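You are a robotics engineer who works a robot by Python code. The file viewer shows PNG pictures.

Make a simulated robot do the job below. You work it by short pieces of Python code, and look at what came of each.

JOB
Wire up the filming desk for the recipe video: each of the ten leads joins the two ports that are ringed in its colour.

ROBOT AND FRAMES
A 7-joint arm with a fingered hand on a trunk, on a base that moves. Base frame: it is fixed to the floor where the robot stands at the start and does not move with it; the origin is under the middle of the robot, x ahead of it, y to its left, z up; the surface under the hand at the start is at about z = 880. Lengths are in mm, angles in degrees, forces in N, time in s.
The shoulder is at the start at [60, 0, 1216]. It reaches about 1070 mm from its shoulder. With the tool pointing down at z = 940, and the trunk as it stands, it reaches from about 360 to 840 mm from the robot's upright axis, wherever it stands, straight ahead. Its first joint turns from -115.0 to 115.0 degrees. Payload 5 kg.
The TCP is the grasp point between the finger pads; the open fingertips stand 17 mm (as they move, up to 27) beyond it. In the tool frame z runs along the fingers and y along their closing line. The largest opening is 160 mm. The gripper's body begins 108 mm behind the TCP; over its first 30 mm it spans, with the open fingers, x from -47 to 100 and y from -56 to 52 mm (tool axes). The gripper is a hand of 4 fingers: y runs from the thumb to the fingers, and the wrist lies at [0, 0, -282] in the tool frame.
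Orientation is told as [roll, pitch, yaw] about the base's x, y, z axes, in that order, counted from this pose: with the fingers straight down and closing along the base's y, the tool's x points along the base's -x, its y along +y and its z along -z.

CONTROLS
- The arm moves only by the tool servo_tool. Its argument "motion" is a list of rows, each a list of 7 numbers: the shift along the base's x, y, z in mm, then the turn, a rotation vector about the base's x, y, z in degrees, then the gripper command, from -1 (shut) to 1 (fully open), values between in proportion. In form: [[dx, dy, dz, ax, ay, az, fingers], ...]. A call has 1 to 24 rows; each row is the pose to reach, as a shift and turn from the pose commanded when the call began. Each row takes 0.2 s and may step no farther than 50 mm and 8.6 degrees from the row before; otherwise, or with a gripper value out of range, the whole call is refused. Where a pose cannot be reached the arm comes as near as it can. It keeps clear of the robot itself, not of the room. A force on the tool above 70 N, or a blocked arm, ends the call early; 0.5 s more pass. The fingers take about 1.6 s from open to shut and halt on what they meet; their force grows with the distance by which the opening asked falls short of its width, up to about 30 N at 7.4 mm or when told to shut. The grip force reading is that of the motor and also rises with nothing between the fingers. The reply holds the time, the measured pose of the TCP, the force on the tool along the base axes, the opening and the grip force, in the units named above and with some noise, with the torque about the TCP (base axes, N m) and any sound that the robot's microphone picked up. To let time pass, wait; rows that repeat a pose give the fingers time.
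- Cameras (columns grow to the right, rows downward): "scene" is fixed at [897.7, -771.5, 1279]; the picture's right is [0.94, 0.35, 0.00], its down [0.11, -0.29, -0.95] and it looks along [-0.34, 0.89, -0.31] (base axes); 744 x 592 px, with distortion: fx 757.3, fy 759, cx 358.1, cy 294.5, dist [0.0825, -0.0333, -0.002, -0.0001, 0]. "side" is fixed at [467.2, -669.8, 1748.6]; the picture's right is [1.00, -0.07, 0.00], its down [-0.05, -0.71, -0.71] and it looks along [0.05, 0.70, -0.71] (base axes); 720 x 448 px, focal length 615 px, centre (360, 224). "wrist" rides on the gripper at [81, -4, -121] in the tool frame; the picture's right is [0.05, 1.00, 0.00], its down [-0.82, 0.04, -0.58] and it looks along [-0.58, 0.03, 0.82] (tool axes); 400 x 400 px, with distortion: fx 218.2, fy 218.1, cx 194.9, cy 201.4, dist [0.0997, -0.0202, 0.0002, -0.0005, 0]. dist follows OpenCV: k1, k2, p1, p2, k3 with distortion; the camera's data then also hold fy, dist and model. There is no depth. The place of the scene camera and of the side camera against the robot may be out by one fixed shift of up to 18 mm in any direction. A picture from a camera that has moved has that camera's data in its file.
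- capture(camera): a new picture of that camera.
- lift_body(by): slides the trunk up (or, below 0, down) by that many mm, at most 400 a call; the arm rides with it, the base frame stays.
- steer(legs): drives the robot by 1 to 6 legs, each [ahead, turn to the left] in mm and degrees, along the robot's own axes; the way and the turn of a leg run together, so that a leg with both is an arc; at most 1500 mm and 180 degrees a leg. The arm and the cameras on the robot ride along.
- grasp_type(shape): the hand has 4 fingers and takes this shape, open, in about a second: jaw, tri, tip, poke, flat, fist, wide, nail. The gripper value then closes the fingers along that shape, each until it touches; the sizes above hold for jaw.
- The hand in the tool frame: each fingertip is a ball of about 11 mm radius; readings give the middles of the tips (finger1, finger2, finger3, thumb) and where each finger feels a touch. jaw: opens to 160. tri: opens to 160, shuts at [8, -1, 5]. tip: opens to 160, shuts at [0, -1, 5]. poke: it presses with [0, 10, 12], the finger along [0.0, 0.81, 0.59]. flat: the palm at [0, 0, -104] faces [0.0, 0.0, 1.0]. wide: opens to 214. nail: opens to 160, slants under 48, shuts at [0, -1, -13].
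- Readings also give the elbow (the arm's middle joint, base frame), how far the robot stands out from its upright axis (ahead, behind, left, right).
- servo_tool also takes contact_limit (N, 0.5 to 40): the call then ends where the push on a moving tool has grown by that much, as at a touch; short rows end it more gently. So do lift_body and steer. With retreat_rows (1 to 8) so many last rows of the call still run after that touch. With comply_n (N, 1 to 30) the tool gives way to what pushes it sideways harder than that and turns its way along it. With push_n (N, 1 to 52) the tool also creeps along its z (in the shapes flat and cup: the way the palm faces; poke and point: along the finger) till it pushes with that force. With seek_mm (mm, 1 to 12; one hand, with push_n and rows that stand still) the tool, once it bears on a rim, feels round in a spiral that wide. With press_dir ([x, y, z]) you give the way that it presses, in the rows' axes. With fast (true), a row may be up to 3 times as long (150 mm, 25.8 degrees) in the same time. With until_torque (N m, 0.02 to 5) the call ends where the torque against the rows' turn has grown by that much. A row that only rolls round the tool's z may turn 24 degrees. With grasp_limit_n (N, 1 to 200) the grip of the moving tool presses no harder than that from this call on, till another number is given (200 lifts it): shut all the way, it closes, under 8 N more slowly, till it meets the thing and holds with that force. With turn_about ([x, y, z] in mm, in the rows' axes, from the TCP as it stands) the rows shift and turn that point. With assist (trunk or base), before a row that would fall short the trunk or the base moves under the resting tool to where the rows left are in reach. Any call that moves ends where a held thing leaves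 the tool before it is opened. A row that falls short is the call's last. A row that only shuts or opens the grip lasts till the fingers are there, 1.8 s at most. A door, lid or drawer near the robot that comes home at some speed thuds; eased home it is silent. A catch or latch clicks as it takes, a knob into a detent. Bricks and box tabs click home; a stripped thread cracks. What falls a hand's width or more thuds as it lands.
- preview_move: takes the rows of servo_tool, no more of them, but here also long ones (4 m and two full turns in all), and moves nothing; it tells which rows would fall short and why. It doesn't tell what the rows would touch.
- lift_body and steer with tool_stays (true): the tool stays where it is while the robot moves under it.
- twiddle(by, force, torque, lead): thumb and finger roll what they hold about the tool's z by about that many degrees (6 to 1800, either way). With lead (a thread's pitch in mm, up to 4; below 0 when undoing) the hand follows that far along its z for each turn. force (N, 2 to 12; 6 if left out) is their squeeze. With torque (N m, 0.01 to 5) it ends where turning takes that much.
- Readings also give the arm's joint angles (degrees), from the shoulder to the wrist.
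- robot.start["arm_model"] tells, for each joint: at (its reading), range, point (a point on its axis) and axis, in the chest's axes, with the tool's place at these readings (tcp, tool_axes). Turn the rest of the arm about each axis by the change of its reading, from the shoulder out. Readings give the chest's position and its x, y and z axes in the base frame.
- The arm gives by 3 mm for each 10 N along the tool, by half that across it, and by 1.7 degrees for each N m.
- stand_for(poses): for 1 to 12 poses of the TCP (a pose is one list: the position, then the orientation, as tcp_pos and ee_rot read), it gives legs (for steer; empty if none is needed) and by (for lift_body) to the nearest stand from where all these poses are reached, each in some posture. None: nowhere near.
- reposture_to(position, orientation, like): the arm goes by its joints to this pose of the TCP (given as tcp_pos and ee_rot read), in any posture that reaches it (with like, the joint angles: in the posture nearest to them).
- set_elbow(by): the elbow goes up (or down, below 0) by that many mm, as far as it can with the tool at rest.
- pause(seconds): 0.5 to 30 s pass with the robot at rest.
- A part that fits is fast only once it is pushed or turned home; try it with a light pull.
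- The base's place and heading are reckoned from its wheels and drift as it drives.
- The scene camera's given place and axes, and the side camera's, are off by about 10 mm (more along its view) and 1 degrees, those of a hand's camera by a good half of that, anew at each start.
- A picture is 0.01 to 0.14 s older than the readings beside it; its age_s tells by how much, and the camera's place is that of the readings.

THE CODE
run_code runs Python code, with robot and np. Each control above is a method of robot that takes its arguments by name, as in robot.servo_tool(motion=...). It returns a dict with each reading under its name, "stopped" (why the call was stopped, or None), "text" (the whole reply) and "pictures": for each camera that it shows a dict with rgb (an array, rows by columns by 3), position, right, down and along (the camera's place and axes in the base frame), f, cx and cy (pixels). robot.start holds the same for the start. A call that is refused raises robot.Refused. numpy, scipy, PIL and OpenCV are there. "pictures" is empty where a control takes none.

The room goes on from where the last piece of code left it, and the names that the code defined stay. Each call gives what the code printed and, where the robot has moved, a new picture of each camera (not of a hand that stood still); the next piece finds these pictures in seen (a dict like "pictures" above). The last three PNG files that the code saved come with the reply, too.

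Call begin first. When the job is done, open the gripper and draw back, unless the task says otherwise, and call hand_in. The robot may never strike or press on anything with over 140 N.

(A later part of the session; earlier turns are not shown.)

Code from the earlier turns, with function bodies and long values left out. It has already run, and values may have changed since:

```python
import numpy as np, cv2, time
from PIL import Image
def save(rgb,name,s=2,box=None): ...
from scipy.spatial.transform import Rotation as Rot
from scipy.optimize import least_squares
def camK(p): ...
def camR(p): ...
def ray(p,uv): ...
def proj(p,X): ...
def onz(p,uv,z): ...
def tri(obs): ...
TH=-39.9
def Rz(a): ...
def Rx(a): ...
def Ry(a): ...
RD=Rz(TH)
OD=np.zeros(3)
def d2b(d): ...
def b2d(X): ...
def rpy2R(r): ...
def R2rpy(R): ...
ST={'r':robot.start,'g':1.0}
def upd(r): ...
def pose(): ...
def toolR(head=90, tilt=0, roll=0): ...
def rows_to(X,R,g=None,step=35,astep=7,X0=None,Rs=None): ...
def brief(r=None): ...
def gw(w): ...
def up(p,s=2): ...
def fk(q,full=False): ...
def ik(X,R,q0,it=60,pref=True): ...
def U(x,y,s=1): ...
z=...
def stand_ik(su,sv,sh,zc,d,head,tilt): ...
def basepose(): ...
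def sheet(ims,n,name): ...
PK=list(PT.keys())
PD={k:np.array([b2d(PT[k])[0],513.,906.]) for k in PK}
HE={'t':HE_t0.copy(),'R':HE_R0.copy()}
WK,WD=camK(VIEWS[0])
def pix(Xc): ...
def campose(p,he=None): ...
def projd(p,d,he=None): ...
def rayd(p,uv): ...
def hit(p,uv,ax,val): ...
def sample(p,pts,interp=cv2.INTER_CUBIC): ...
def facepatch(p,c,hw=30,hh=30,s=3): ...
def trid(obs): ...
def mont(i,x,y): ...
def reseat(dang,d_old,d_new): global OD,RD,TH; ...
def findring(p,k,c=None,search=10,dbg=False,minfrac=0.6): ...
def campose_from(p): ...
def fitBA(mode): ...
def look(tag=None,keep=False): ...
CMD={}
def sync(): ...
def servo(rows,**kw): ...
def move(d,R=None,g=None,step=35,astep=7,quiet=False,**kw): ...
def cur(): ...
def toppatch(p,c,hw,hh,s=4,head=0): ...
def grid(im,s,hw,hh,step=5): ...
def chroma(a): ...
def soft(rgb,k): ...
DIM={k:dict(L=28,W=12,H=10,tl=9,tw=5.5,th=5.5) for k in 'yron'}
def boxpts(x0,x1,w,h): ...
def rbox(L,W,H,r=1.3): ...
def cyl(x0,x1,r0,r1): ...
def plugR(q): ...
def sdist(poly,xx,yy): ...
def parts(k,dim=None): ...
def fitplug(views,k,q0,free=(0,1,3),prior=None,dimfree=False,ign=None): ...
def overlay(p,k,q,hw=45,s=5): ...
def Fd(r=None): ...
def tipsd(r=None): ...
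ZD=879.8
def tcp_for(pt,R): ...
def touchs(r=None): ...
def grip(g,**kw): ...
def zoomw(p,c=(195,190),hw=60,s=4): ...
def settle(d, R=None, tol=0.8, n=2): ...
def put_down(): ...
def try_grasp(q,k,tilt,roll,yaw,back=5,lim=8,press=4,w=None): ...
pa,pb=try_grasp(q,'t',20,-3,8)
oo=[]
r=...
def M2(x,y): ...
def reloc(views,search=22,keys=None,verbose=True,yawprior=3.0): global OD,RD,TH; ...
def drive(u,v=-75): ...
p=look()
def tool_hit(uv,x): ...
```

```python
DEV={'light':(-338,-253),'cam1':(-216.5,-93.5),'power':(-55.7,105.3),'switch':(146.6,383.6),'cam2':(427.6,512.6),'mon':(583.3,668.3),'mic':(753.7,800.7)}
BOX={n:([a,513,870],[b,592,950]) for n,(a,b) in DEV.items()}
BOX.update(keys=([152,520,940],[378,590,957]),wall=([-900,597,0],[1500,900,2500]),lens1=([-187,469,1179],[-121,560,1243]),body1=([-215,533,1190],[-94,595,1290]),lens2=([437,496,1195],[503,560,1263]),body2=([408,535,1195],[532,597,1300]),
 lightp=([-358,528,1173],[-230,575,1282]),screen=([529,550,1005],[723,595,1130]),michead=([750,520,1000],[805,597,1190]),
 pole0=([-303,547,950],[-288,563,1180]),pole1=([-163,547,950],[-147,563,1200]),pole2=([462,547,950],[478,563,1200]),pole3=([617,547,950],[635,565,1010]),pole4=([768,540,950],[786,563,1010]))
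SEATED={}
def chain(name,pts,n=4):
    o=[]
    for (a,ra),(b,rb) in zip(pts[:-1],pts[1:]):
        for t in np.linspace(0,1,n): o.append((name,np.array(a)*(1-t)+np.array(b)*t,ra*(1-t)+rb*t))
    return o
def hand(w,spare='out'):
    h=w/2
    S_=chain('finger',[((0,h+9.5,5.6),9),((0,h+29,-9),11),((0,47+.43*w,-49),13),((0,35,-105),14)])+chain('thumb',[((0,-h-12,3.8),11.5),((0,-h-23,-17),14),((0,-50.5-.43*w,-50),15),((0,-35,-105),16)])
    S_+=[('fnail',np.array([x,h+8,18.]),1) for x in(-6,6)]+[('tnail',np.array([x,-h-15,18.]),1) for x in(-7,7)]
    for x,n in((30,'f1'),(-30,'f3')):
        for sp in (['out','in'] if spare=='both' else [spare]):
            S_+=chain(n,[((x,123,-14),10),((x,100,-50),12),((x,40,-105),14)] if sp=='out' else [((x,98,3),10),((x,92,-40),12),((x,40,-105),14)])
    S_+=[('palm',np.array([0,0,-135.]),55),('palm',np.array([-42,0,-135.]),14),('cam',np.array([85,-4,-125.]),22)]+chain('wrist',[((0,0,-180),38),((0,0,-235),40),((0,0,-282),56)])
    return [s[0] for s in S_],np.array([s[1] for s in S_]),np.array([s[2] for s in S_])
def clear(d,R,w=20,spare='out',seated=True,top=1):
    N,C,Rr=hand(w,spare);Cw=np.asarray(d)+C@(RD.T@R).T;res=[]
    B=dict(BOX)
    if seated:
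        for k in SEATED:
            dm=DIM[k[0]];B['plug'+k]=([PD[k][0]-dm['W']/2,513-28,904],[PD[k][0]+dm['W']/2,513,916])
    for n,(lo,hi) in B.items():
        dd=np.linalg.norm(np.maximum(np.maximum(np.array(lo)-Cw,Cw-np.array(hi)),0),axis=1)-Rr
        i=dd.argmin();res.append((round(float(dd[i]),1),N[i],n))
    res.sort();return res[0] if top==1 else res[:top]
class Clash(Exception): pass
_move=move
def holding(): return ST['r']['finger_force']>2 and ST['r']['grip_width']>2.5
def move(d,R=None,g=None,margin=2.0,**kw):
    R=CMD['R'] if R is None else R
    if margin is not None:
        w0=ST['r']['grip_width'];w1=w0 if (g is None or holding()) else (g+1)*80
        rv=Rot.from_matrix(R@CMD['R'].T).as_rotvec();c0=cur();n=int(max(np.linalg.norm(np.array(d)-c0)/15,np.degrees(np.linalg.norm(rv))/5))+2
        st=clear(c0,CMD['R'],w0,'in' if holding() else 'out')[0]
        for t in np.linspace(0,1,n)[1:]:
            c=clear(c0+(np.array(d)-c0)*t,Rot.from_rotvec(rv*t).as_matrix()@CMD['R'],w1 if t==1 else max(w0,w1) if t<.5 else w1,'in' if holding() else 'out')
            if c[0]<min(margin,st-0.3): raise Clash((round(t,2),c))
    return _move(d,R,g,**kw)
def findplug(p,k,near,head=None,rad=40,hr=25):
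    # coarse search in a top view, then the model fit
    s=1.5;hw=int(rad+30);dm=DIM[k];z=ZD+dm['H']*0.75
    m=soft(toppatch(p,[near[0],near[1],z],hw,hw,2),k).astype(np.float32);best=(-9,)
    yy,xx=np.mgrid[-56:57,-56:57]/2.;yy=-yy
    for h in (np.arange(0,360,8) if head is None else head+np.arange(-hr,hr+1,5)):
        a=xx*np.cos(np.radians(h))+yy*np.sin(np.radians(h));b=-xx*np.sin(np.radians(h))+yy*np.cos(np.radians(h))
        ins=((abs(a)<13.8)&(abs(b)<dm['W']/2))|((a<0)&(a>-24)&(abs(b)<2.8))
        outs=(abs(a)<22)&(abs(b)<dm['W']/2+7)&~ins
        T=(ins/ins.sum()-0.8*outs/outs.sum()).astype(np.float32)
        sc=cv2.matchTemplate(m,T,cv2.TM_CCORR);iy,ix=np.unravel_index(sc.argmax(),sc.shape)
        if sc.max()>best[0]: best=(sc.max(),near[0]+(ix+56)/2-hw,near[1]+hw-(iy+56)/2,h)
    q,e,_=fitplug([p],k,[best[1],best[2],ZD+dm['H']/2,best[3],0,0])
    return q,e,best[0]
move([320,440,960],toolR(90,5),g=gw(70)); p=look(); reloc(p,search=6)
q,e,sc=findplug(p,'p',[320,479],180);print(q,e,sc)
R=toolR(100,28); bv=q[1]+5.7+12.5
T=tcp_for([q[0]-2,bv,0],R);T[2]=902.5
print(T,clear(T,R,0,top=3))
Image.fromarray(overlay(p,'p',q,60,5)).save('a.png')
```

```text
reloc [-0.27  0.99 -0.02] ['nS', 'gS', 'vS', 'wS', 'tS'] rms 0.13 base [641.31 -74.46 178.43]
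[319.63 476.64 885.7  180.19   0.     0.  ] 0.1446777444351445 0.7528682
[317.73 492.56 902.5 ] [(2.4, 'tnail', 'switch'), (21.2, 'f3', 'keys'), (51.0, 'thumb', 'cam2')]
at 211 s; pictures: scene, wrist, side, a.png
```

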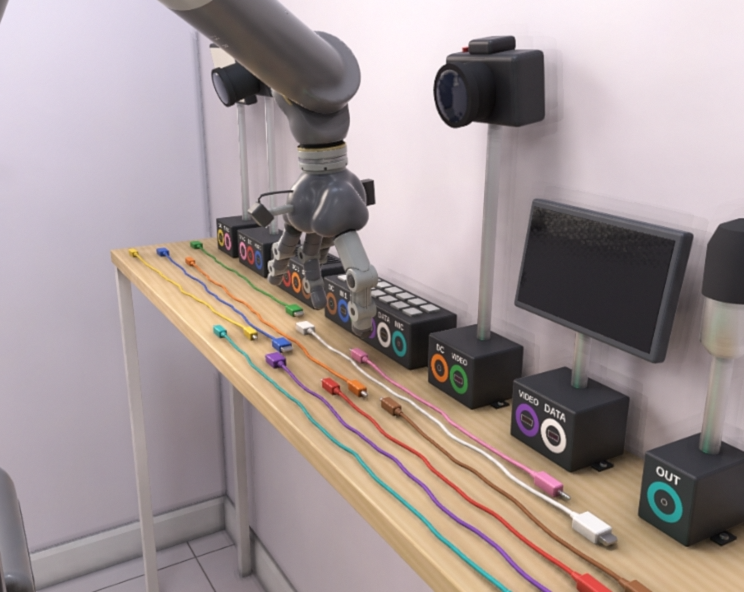

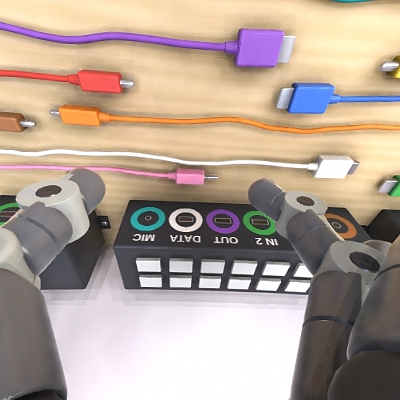

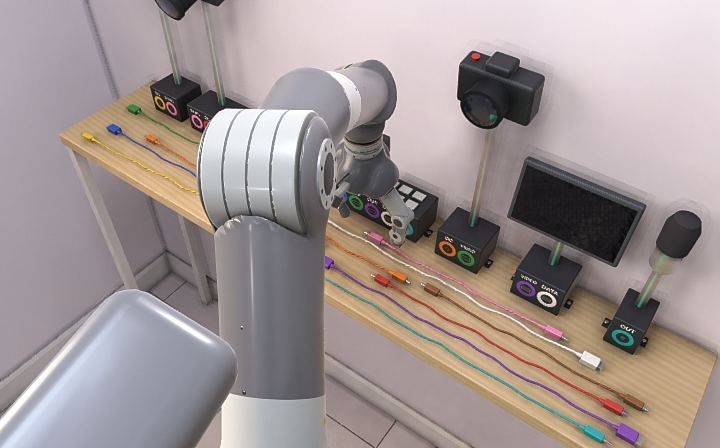

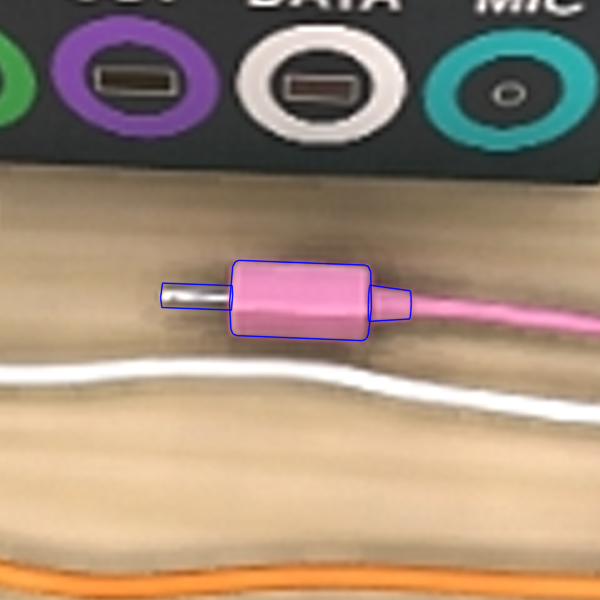

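```python
R=toolR(100,20)
T=tcp_for([q[0]-1,bv,0],R);T[2]=901.5
print(clear(T,R,0,top=3))
move([T[0],T[1]-12,935],R,g=gw(3)); move([T[0],T[1],925]); settle([T[0],T[1],925]); brief()
r=move([T[0],T[1],895],step=2,contact_limit=2,quiet=True); brief(); print(touchs())
pa=look()
z=b2d(r['tcp_pos'])[2]
if z<903:
    c=cur(); move([c[0],c[1],z+1.0],step=2)
    r=move([c[0],c[1]-42,z+1.0],step=4,contact_limit=6); brief(); print(touchs())
pb=look()
move(cur()+[0,5,0]); move(cur()+[0,0,45],g=gw(40)); move([320,420,960],toolR(90,0),g=gw(70))
p=look(); q,e,sc=findplug(p,'p',[320,440],180);print(q,e,sc)
sheet([zoomw(pa,(190,175),100,2),zoomw(pb,(190,175),100,2),overlay(p,'p',q,100,2)],3,'a.png')
```

```text
[(3.7, 'tnail', 'switch'), (17.4, 'f3', 'keys'), (47.8, 'thumb', 'cam2')]
Traceback (most recent call last):
  File "code34", line 5, in <module>
    move([T[0],T[1]-12,935],R,g=gw(3)); move([T[0],T[1],925]); settle([T[0],T[1],925]); brief()
                                        ~~~~^^^^^^^^^^^^^^^^^
  File "code33", line 43, in move
    if c[0]<min(margin,st-0.3): raise Clash((round(t,2),c))
                                ^^^^^^^^^^^^^^^^^^^^^^^^^^^
Clash: (np.float64(1.0), (0.1, 'tnail', 'switch'))
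at 212 s; pictures: scene, wrist, side
```

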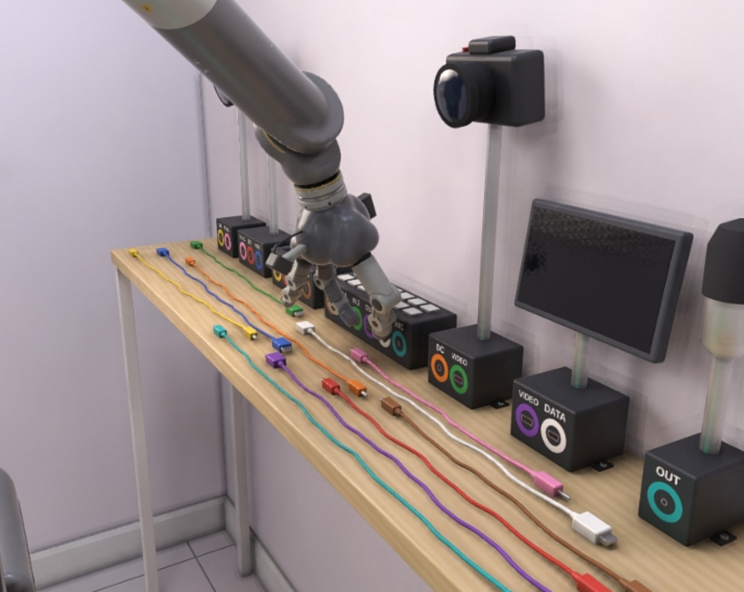

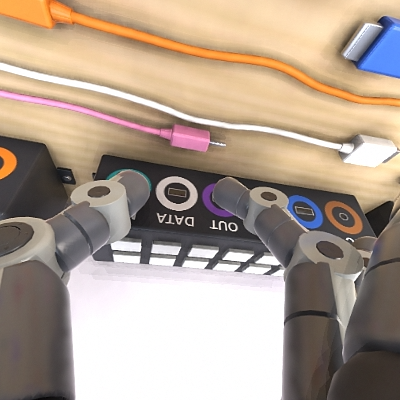

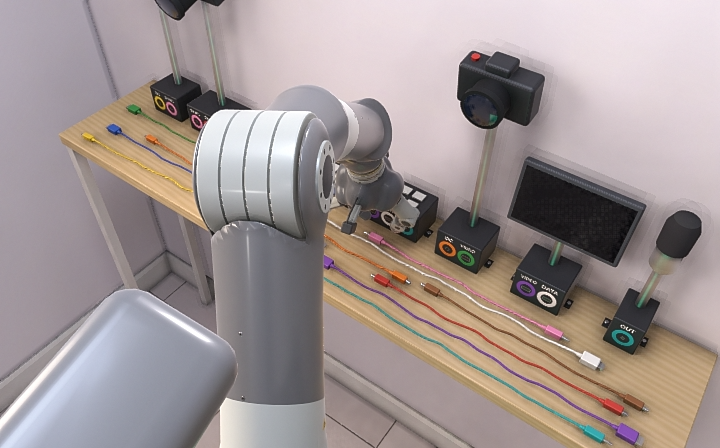

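```python
grip(gw(3)); brief()
move([T[0],T[1]-1,925]); settle([T[0],T[1]-1,925]); brief()
r=move([cur()[0],cur()[1],895],step=2,contact_limit=2,quiet=True,margin=None); brief(); print(touchs())
pa=look()
z=b2d(r['tcp_pos'])[2]
if z<903:
    c=cur(); move([c[0],c[1],z+1.0],step=2,margin=None)
    r=move([c[0],c[1]-42,z+1.0],step=4,contact_limit=6,margin=None); brief(); print(touchs())
pb=look()
if z<903: move(cur()+[0,4,0])
move(cur()+[0,0,30],margin=None); move([320,420,960],toolR(90,0),g=gw(70))
p=look(); q,e,sc=findplug(p,'p',[320,440],180);print(q,e,sc)
sheet([zoomw(pa,(190,175),100,2),zoomw(pb,(190,175),100,2),overlay(p,'p',q,100,2)],3,'a.png')
```

```text
t 214.2 uvz [318.03 482.22 935.6 ] roll,tilt,head [  0.1   20.2  100.03] F [-0.4  -0.75  0.6 ] w 0.0 ff 18.5 J [ 49.  24. -14. 105. -10.  39. -83.] stop None
t 214.9 uvz [318.06 492.63 925.  ] roll,tilt,head [  0.1   20.2  100.13] F [ 0.3   0.26 -0.8 ] w 0.0 ff 30.3 J [ 50.  26. -14. 103.  -9.  38. -84.] stop None
t 217.2 uvz [316.04 490.85 910.8 ] roll,tilt,head [  0.1   20.2  100.43] F [-0.45 -2.66 -0.9 ] w 0.0 ff 29.9 J [ 50.  27. -14. 104.  -8.  36. -83.] stop stopped in row 9: the force on the tool changed by as much as was asked; the commanded pose now lies on the row's line, as far along as the tool got
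[None, None, [-39.9, 93.6, 6.5], None]
[319.43 475.8  885.7  179.7    0.     0.  ] 0.1453539364095352 0.7416613
at 219 s; pictures: scene, wrist, side, a.png
```

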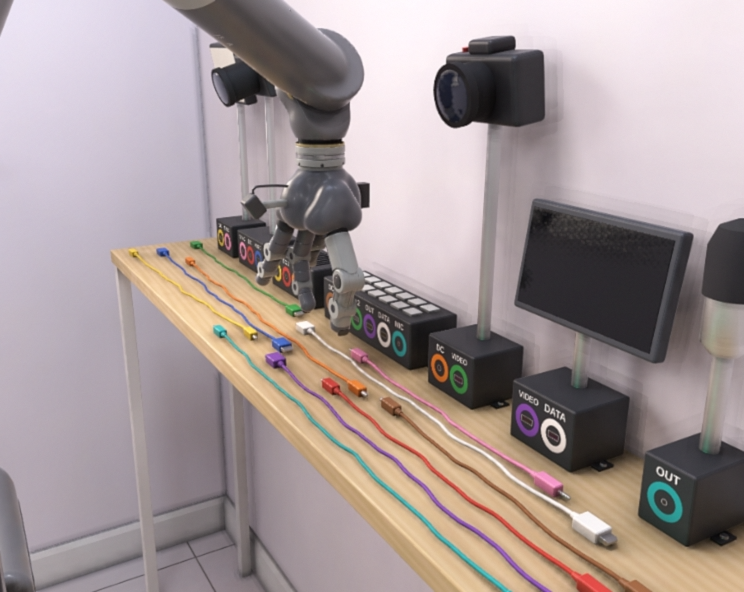

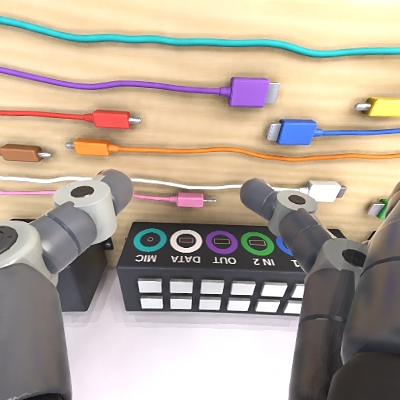

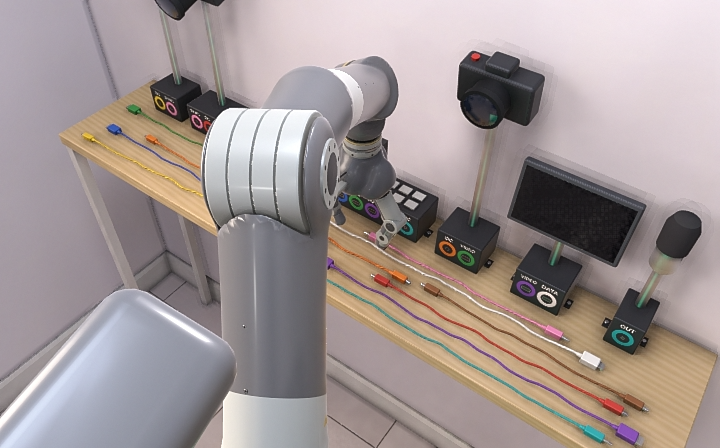

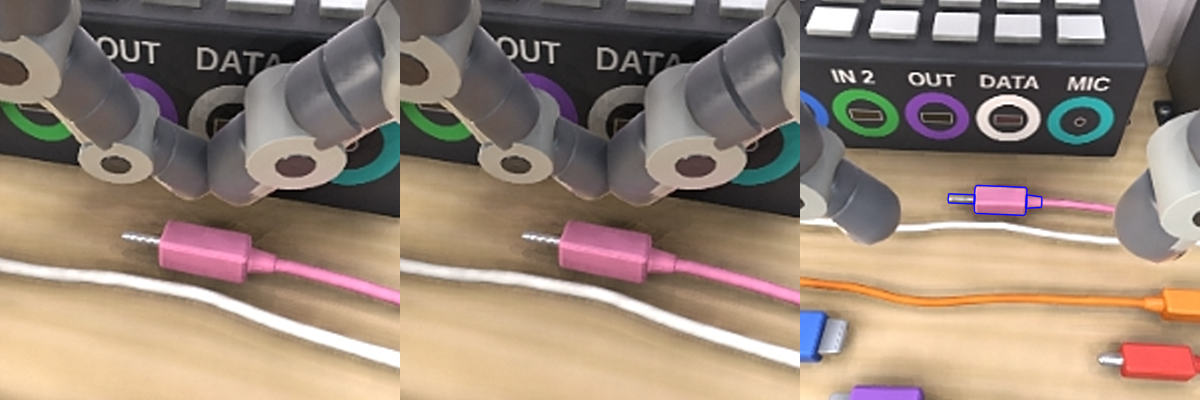

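```python
def nudge(u_,v_,head,tilt,path,w=8,roll=0):
    R=toolR(head,tilt,roll); T=tcp_for([u_,v_,0],R)
    if abs(ST['r']['grip_width']-w)>2: grip(gw(w))
    move([T[0],T[1]-12,940],R); move([T[0],T[1],922]); settle([T[0],T[1],922])
    r=move([cur()[0],cur()[1],895],step=2,contact_limit=2,quiet=True,margin=None); brief(); print(touchs())
    z=b2d(r['tcp_pos'])[2];ims=[look()]
    if z<903:
        c=cur(); c[2]=z+0.7; move(c,step=2,margin=None)
        for du,dv in path:
            r=move(c+[du,dv,0],step=4,contact_limit=6,margin=None); brief(); print(touchs())
            if r['stopped']: break
        ims.append(look()); dirn=np.array([du,dv,0.]);move(cur()-4*dirn/np.linalg.norm(dirn),margin=None)
    move(cur()+[0,0,35],margin=None); return ims
ims=nudge(q[0]-1,bv-1,101,20,[(0,-44)])
move([320,420,960],toolR(90,0),g=gw(70))
p=look(); q,e,sc=findplug(p,'p',[320,440],180);print(q,e,sc)
sheet([zoomw(a,(190,175),100,2) for a in ims]+[overlay(p,'p',q,100,2)],3,'a.png')
```

```text
SHORT 4.2 0.9
t 226.6 uvz [316.2  492.33 900.1 ] roll,tilt,head [ -0.3   19.6  100.33] F [0.15 0.13 1.3 ] w 7.5 ff 0.1 J [ 50.  28. -14. 104.  -8.  35. -82.] stop stopped in row 13: the force on the tool changed by as much as was asked; the commanded pose now lies on the row's line, as far along as the tool got
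[None, None, None, [8.2, -18.7, 19.3]]
t 229.6 uvz [316.33 447.96 900.8 ] roll,tilt,head [ -0.2   19.6  100.33] F [0.11 0.63 0.6 ] w 7.5 ff 0.0 J [ 46.  23. -15. 111. -10.  32. -78.] stop None
None
[321.67 440.01 885.7  185.77   0.     0.  ] 0.15473558396671439 0.8074305
at 232 s; pictures: scene, wrist, side, a.png
```

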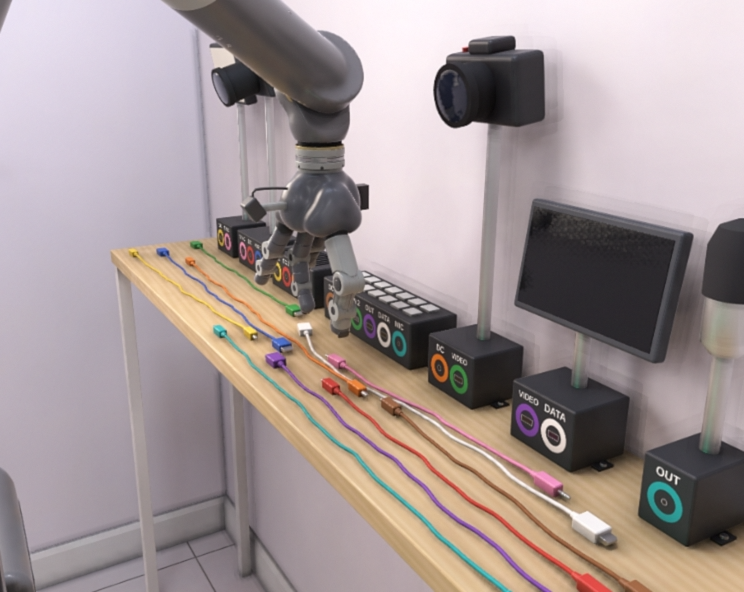

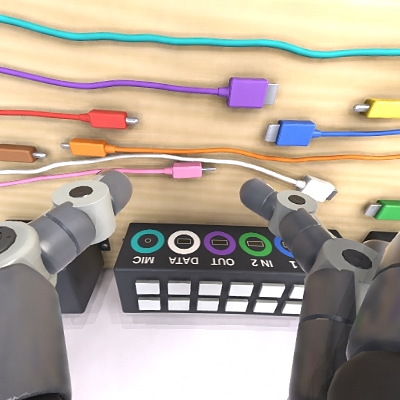

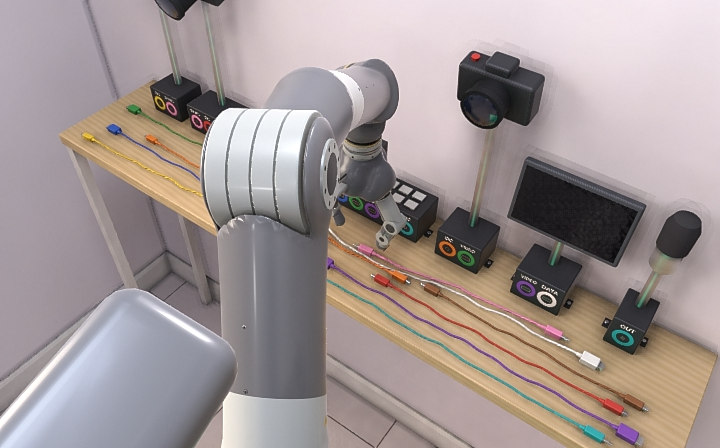

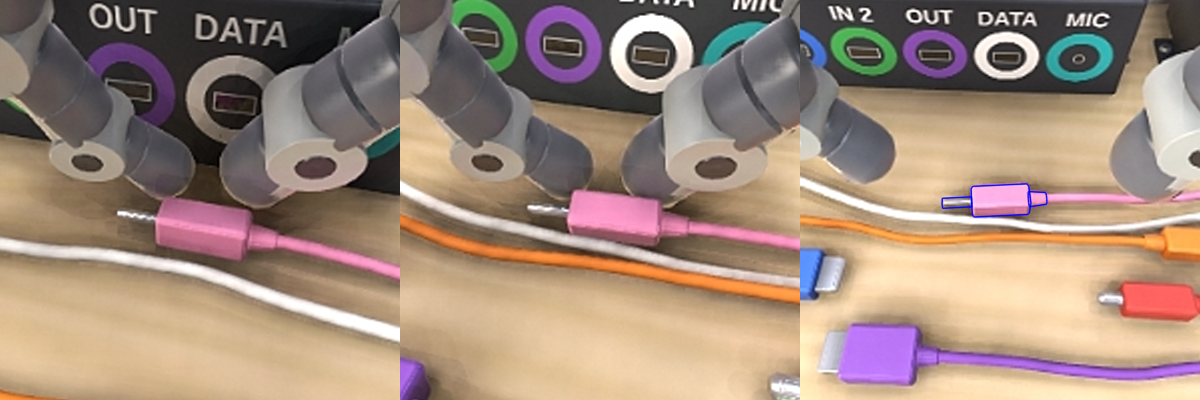

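```python
def topmap(p,c,hw,hh,s=3,z=882):
    im=toppatch(p,[c[0],c[1],z],hw,hh,s).copy()
    for a in range(int(np.ceil((c[0]-hw)/20))*20,int(c[0]+hw)+1,20):
        x=int((a-c[0]+hw)*s);cv2.line(im,(x,im.shape[0]-1),(x,im.shape[0]-9),(0,0,0),1)
        if a%(40 if s>=2 else 100)==0: cv2.putText(im,str(a),(x-13,im.shape[0]-12),0,0.42,(0,0,0),1,cv2.LINE_AA)
    for b in range(int(np.ceil((c[1]-hh)/20))*20,int(c[1]+hh)+1,20):
        y=int((c[1]+hh-b)*s);cv2.line(im,(0,y),(8,y),(0,0,0),1)
        if b%(20 if s>=2 else 40)==0: cv2.putText(im,str(b),(10,y+4),0,0.42,(0,0,0),1,cv2.LINE_AA)
    return im
m0=topmap(p,[310,430],120,70,3)
ims=nudge(266,452,92,12,[(0,-30)])
move([320,450,985],toolR(90,-10),g=gw(100)); grip(gw(100))
p=look(); q,e,sc=findplug(p,'p',[320,440],180);print(q,e,sc)
sheet([m0,topmap(p,[310,430],120,70,3)],2,'a.png')
```

```text
SHORT 4.7 0.5
t 239.8 uvz [265.16 451.03 899.6 ] roll,tilt,head [ 0.3  12.   92.23] F [-0.21  0.08  0.8 ] w 9.5 ff 0.0 J [ 44.  30. -14.  98. -11.  49. -74.] stop stopped in row 13: the force on the tool changed by as much as was asked; the commanded pose now lies on the row's line, as far along as the tool got
[None, None, None, [8.0, -17.6, 18.3]]
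t 242.2 uvz [266.07 422.13 901.  ] roll,tilt,head [ 0.4  12.   92.23] F [-0.16 -0.27  0.1 ] w 8.2 ff 0.1 J [ 41.  27. -15. 103. -11.  47. -71.] stop None
None
[322.05 439.67 885.7  185.21   0.     0.  ] 0.11170780929344658 0.9022005
at 245 s; pictures: scene, wrist, side, a.png
```

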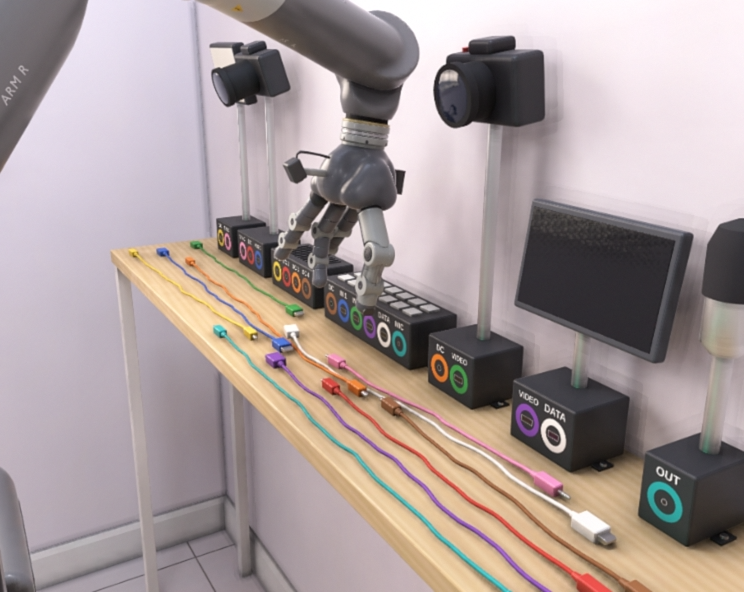

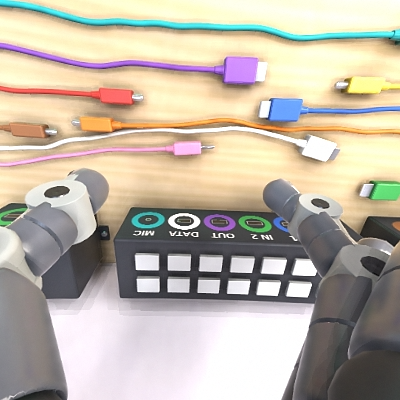

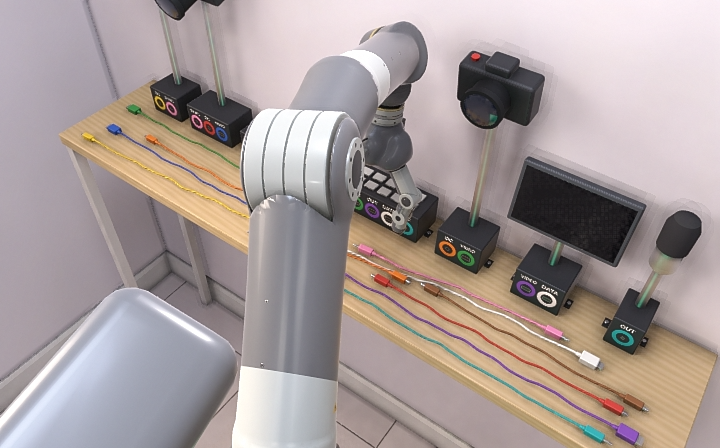

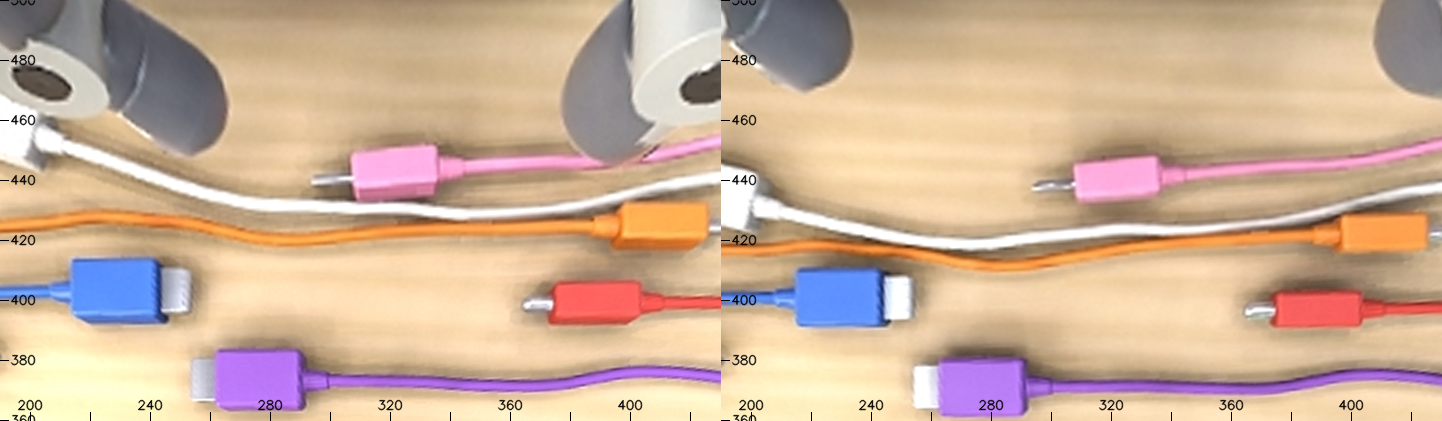

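```python
def pick(q,k,back=2,w=None,off=0,roll=-1.5,tilt=0,yaw=0,lift=20,rev=False,lim=8,firm=22,press=3,margin=1.0,refit=True):
    w=w or DIM[k]['W']+7
    def geo(q):
        R=toolR(q[3]+yaw+(180 if rev else 0),tilt,roll); gp=q[:3]+plugR(q)@[-back,0,0]+RD.T@R[:,1]*off; return R,tcp_for(gp,R)
    R,T=geo(q)
    if abs(ST['r']['grip_width']-w)>3: grip(gw(w),grasp_limit_n=200)
    move([T[0],T[1],max(cur()[2],930)],R,margin=margin); move([T[0],T[1],920],margin=margin); settle([T[0],T[1],920])
    p=look()
    if refit:
        q2,e,_=fitplug([p],k,q,ign=fingermask)
        # only the sideways place and the heading are trusted from this view
        d=plugR(q).T@(q2[:3]-q[:3])
        print('refit',d,round(q2[3]-q[3],1),round(e,2))
        if abs(d[1])<4 and e<0.3: q=q.copy();q[:3]+=plugR(q)@[np.clip(d[0],-2,2)*0.5,d[1],0]
        R,T=geo(q)
    move([T[0],T[1],908],R,margin=margin,step=6); settle([T[0],T[1],908])
    r=move([cur()[0],cur()[1],890],step=1.2,contact_limit=press,quiet=True,margin=None)
    tz=tipsd()[:,2]-ZD; print('down',b2d(r['tcp_pos']),'aim',T[:2],'F',Fd(),touchs(),tz[[1,3]])
    pa=look()
    if tz[3]>18.0 or tz[1]>16.5:
        print('too high'); return False,[p,pa]
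    r=grip(-1,grasp_limit_n=lim); print('shut',r['grip_width'],r['finger_force'],touchs())
    r=move(cur()+[0,0,lift],step=4,margin=None)
    ok=holding() and not r['stopped']
    if ok and firm: r=grip(-1,grasp_limit_n=firm); ok=holding()
    brief(); print(touchs())
    return ok,[p,pa,look()]
def fingermask(p,xx,yy,rgb):
    t=np.array(p['tips']);m=np.zeros(xx.shape,bool)
    for i,rad in((1,10.8),(3,13.3)):
        for c,rr in((t[i],rad),(t[i]+[0,8*np.sign(t[i][1]),-8],rad)):
            Xc=HE['R'].T@(c-HE['t']);uv=pix(Xc[None])[0];m|=np.hypot(xx-uv[0],yy-uv[1])<rr*218/Xc[2]+1
    return m
grip(gw(15)); move([320,425,985],toolR(140,0)); brief(); move([322,435,985],toolR(185,0,-3)); brief()
print(clear([324,441,899],toolR(185,0,-3),15,top=2))
```

```text
t 249.6 uvz [320.75 425.08 986.5 ] roll,tilt,head [ -0.3    0.2  139.83] F [-0.06  0.22  0.1 ] w 15.6 ff 0.1 J [  58.   24.   -4.   92.  -20.   75. -135.] stop None
t 251.7 uvz [323.27 435.69 985.4 ] roll,tilt,head [  -3.      0.3  -175.17] F [-0.01 -0.14 -0.5 ] w 15.6 ff 0.1 J [  71.   24.   12.   93.  -27.   72. -173.] stop None
[(3.1, 'thumb', 'switch'), (10.0, 'thumb', 'keys')]
at 252 s; pictures: scene, wrist, side
```

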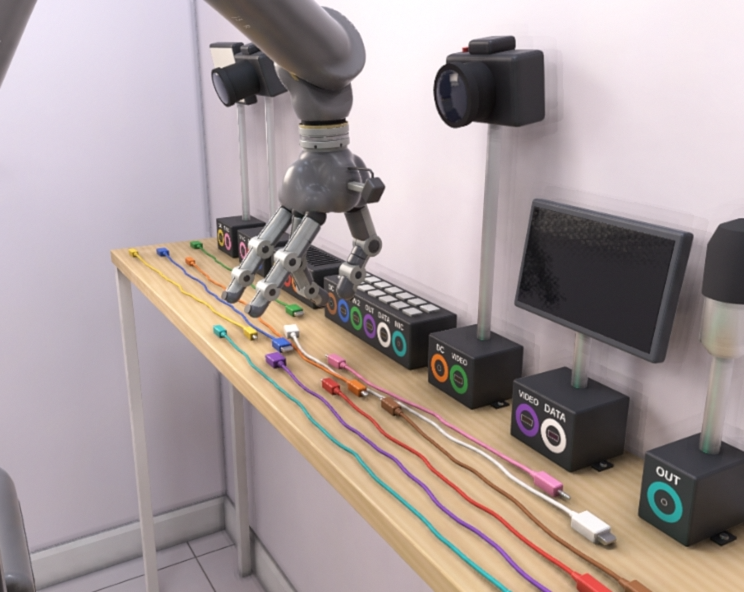

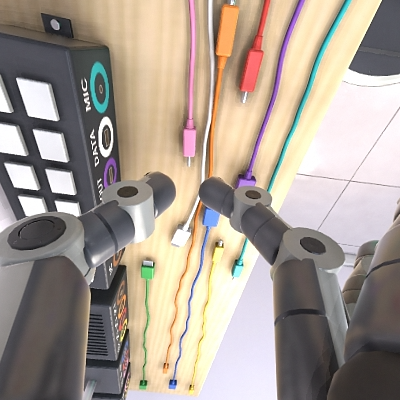

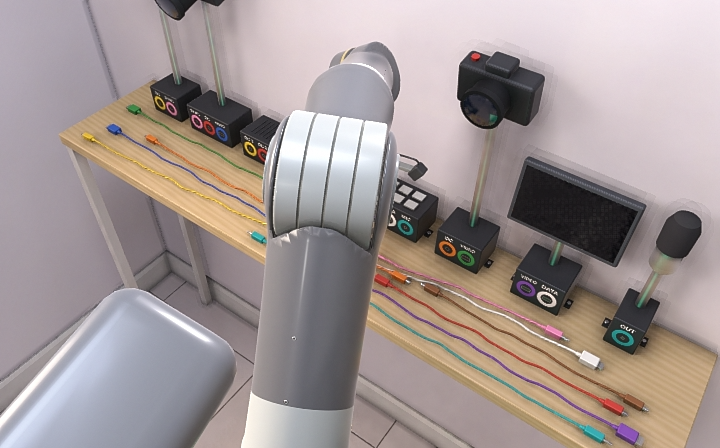

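```python
ok,ims=pick(q,'p',back=2,w=15,off=-1.0,roll=-3,yaw=-1)
print(ok); sheet([zoomw(a,(190,175),66,3) for a in ims],3,'a.png')
```

```text
refit [ 1.01 -1.26  0.  ] 0.5 0.15
down [323.45 440.78 899.8 ] aim [323.39 441.5 ] F [-0.83  0.34  2.6 ] None [13.17 17.46]
shut 4.4 4.6 [None, [0.6, 5.4, 9.2], None, [-0.2, -6.5, 10.9]]
STOP stopped in row 5: the held thing left the tool; the commanded pose is now the measured one
t 260.8 uvz [322.35 440.21 912.4 ] roll,tilt,head [  -2.9     0.2  -175.77] F [-0.35  0.09  0.5 ] w 0.8 ff 7.8 J [  70.   29.   12.   97.  -25.   61. -168.] stop stopped in row 5: the held thing left the tool; the commanded pose is now the measured one
None
False
at 261 s; pictures: scene, wrist, side, a.png
```

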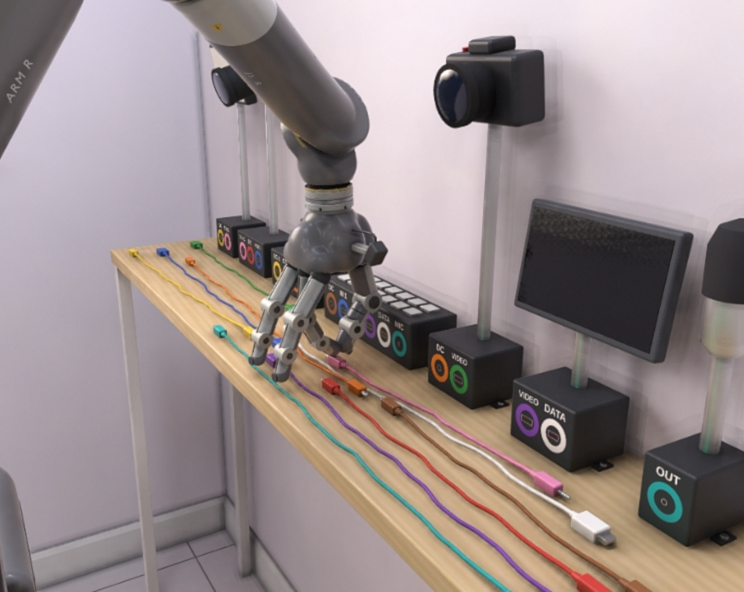

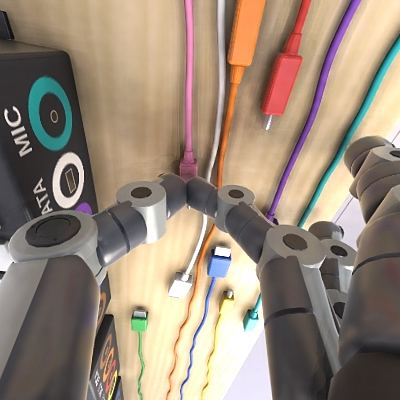

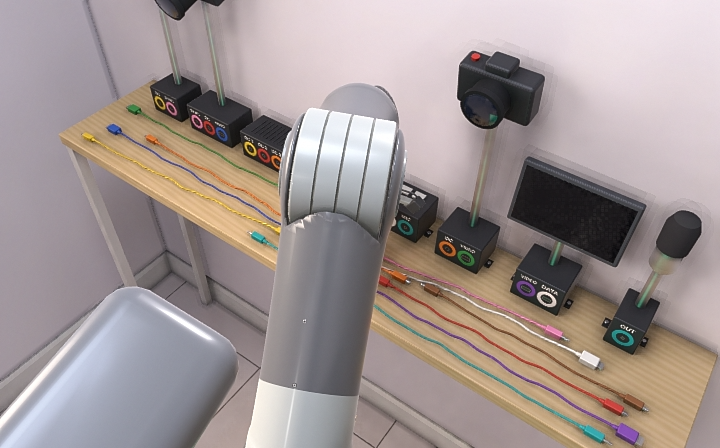

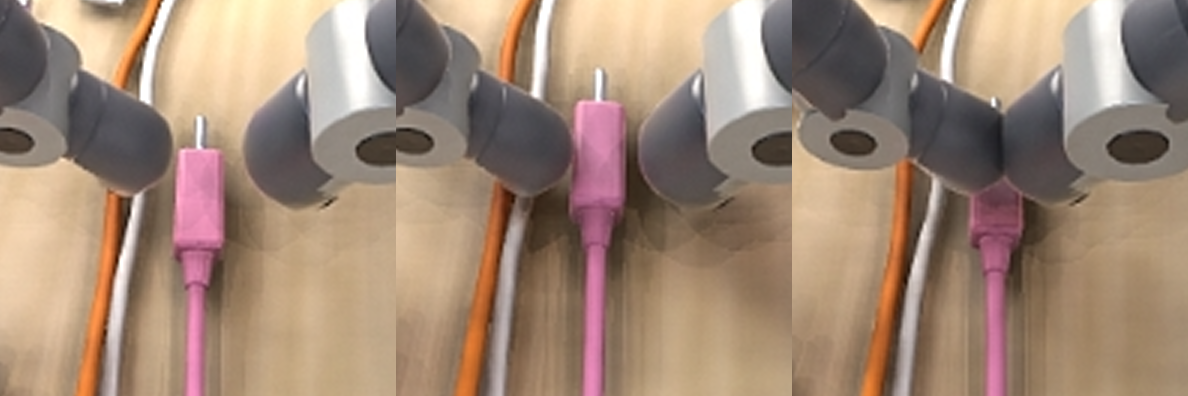

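```python
def Md(r=None): return np.array((r or ST['r'])['moment'])@RD
grip(gw(15),grasp_limit_n=200); move(cur()+[0,0,12],margin=None); p=look()
q,e,_=fitplug([p],'p',q,ign=fingermask); print(q,e)
R=toolR(184.5,0,-1.5); T=tcp_for(q[:3]+plugR(q)@[-2,0,0],R)+[0,0.7,0]
move([T[0],T[1],908],R,margin=0); settle([T[0],T[1],908])
ims=[]
for z in(902,900,899,898,897):
    move([cur()[0],cur()[1],z],step=1,margin=None,contact_limit=8,quiet=True); r=upd(robot.pause(seconds=0.7)); print(z,b2d(r['tcp_pos']),Fd(),Md(),touchs(),tipsd()[[1,3],2]-ZD)
    if Fd()[2]>6: break
ims.append(look())
sheet([zoomw(a,(190,175),66,5) for a in [p]+ims],2,'a.png')
```

```text
[321.63 441.6  885.7  186.78   0.     0.  ] 0.15905213805441074
902 [324.15 439.53 903.3 ] [ 0.09  0.35 -0.1 ] [ 0.04  0.   -0.04] None [16.83 19.52]
900 [324.09 439.6  901.8 ] [0.5  0.04 2.5 ] [-0.04 -0.01  0.02] None [15.33 18.02]
899 [324.42 440.43 899.9 ] [-0.73 -0.38  3.  ] [-0.06 -0.   -0.03] None [12.65 16.09]
898 [324.38 440.79 900.8 ] [-1.74 -0.6   4.1 ] [-0.11 -0.03 -0.01] None [14.78 16.99]
897 [324.7  439.21 900.7 ] [-1.67 -1.74  6.7 ] [-0.1   0.02  0.02] None [14.18 16.89]
at 272 s; pictures: scene, wrist, side, a.png
```

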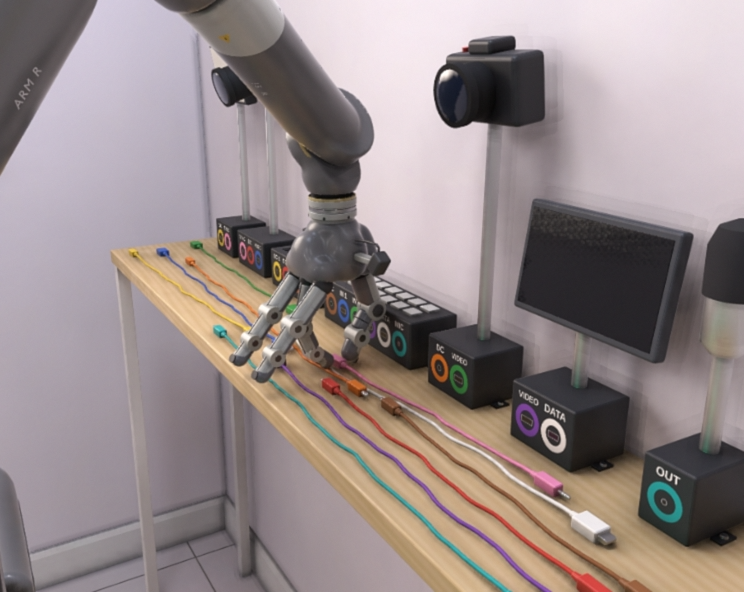

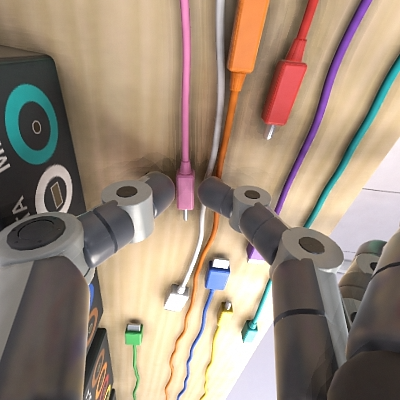

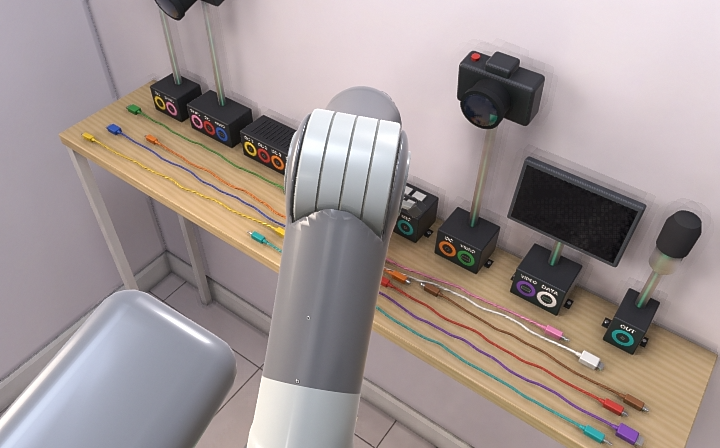

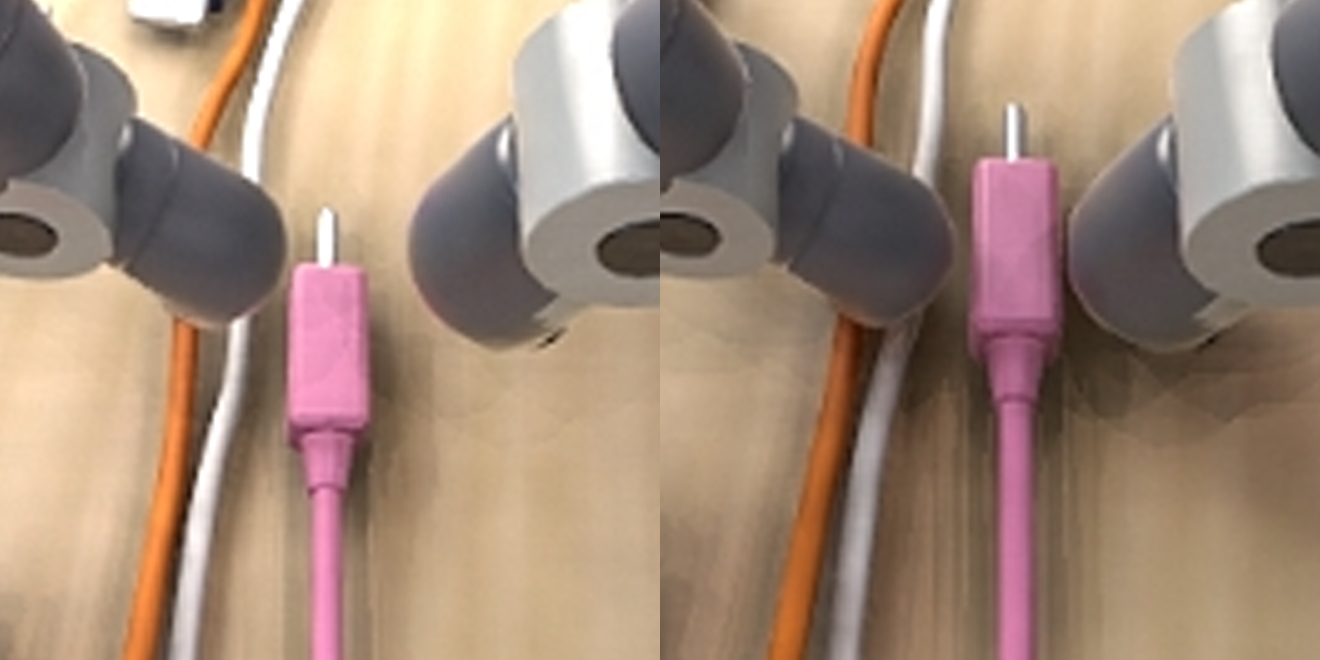

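```python
move([cur()[0],cur()[1],899.5],margin=None)
c=cur(); rows=[list(RD@[0,-5*t,0])+[0,0,0,gw(15+10*t)] for t in np.linspace(0.2,1,5)]; servo(rows+[rows[-1]]*2); brief(); print(Md())
move(cur()+[0,0,14],margin=None); grip(gw(16)); p=look()
q,e,_=fitplug([p],'p',q,ign=fingermask); print(q,e)
def land(T,press=4,zmin=895.5):
    move([T[0],T[1],906],margin=None,step=6); settle([T[0],T[1],906])
    r=move([cur()[0],cur()[1],zmin],step=1.2,contact_limit=press,quiet=True,margin=None)
    r=move(cur()+[0,0,-1.0],margin=None,quiet=True); r=upd(robot.pause(seconds=0.5))
    F=Fd();Mt=rpy2R(r['ee_rot']).T@np.array(r['moment']); print('down',b2d(r['tcp_pos']),'aim',T[:2],'F',F,'y of contact',round(-Mt[0]/max(F[2],1)*1000),touchs())
    t=touchs(); return t is not None and any(a is not None and a[2]>14 for a in t)
R=toolR(185,0,-1.5); T=tcp_for(q[:3]+plugR(q)@[-2,0,0],R); print(clear([T[0],T[1],899],R,16))
move([T[0],T[1],910],R,margin=0); ok=land(T); print(ok)
sheet([zoomw(a,(190,175),66,4) for a in [p,look()]],2,'a.png')
```

```text
t 274.3 uvz [323.31 436.25 899.  ] roll,tilt,head [  -1.4    -0.1  -175.17] F [0.32 0.55 1.8 ] w 26.2 ff 0.0 J [  70.   30.   12.   97.  -25.   61. -168.] stop None
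[ 0.01 -0.02 -0.04]
[320.46 441.28 885.7  187.31   0.     0.  ] 0.11019323984913035
(1.1, 'thumb', 'switch')
down [323.7  440.19 901.2 ] aim [322.49 441.11] F [-0.67 -0.45  3.8 ] y of contact 18 None
False
at 281 s; pictures: scene, wrist, side, a.png
```

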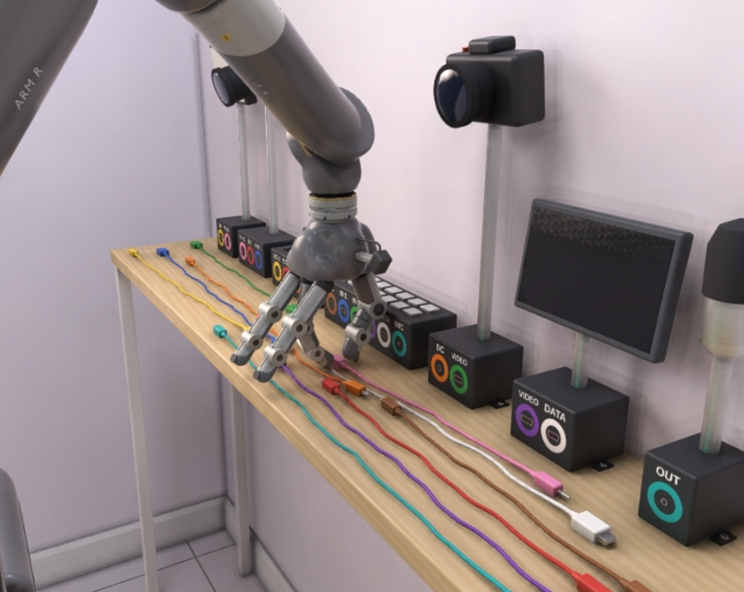

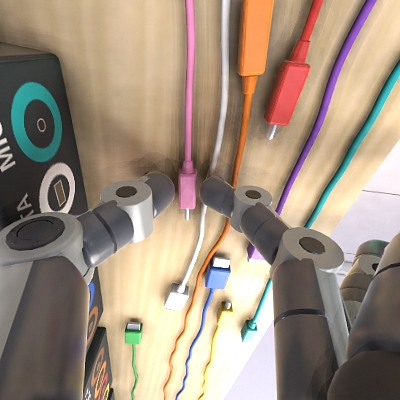

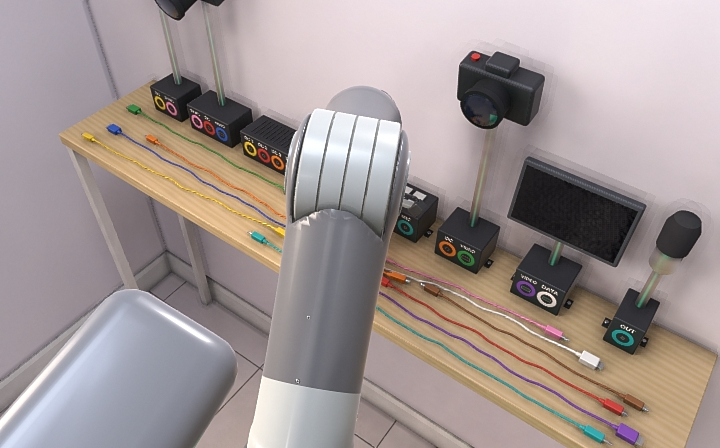

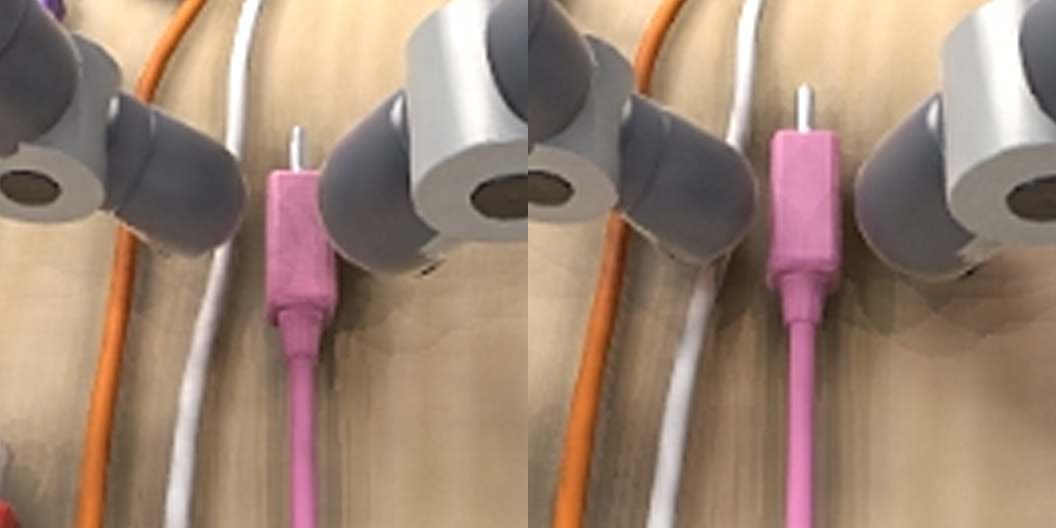

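```python
move(cur()+[0,0,7],margin=None)
c=cur(); rows=[list(RD@[0,-4*t,0])+[0,0,0,gw(16+9*t)] for t in np.linspace(0.25,1,4)]; servo(rows+[rows[-1]]*2)
ok=land(T+[0,-4,0]); print(ok); pa=look()
def close_lift(lim=8,firm=22,lift=20):
    r=grip(-1,grasp_limit_n=lim); print('shut',r['grip_width'],r['finger_force'],touchs(),Fd())
    r=move(cur()+[0,0,lift],step=4,margin=None)
    ok=holding() and not r['stopped']
    if ok and firm: r=grip(-1,grasp_limit_n=firm); ok=holding()
    brief(); print(touchs()); return ok
if ok: print(close_lift())
sheet([zoomw(a,(190,175),66,4) for a in [pa,look()]],2,'a.png')
```

```text
down [323.32 437.6  898.9 ] aim [322.49 437.11] F [-0.56  0.18  2.3 ] y of contact 19 [None, [-0.4, 21.2, 17.9], None, None]
True
shut 7.6 8.0 [None, [-0.3, 7.5, 10.0], None, [0.3, -5.4, 7.8]] [-0.44 -1.32  2.4 ]
t 292.1 uvz [323.99 436.99 916.8 ] roll,tilt,head [  -1.5     0.1  -174.67] F [-0.39 -0.61 -0.6 ] w 6.8 ff 22.0 J [  70.   29.   12.   96.  -25.   64. -170.] stop None
[None, [0.1, 5.8, 5.6], None, [-0.3, -5.5, 7.0]]
True
at 292 s; pictures: scene, wrist, side, a.png
```

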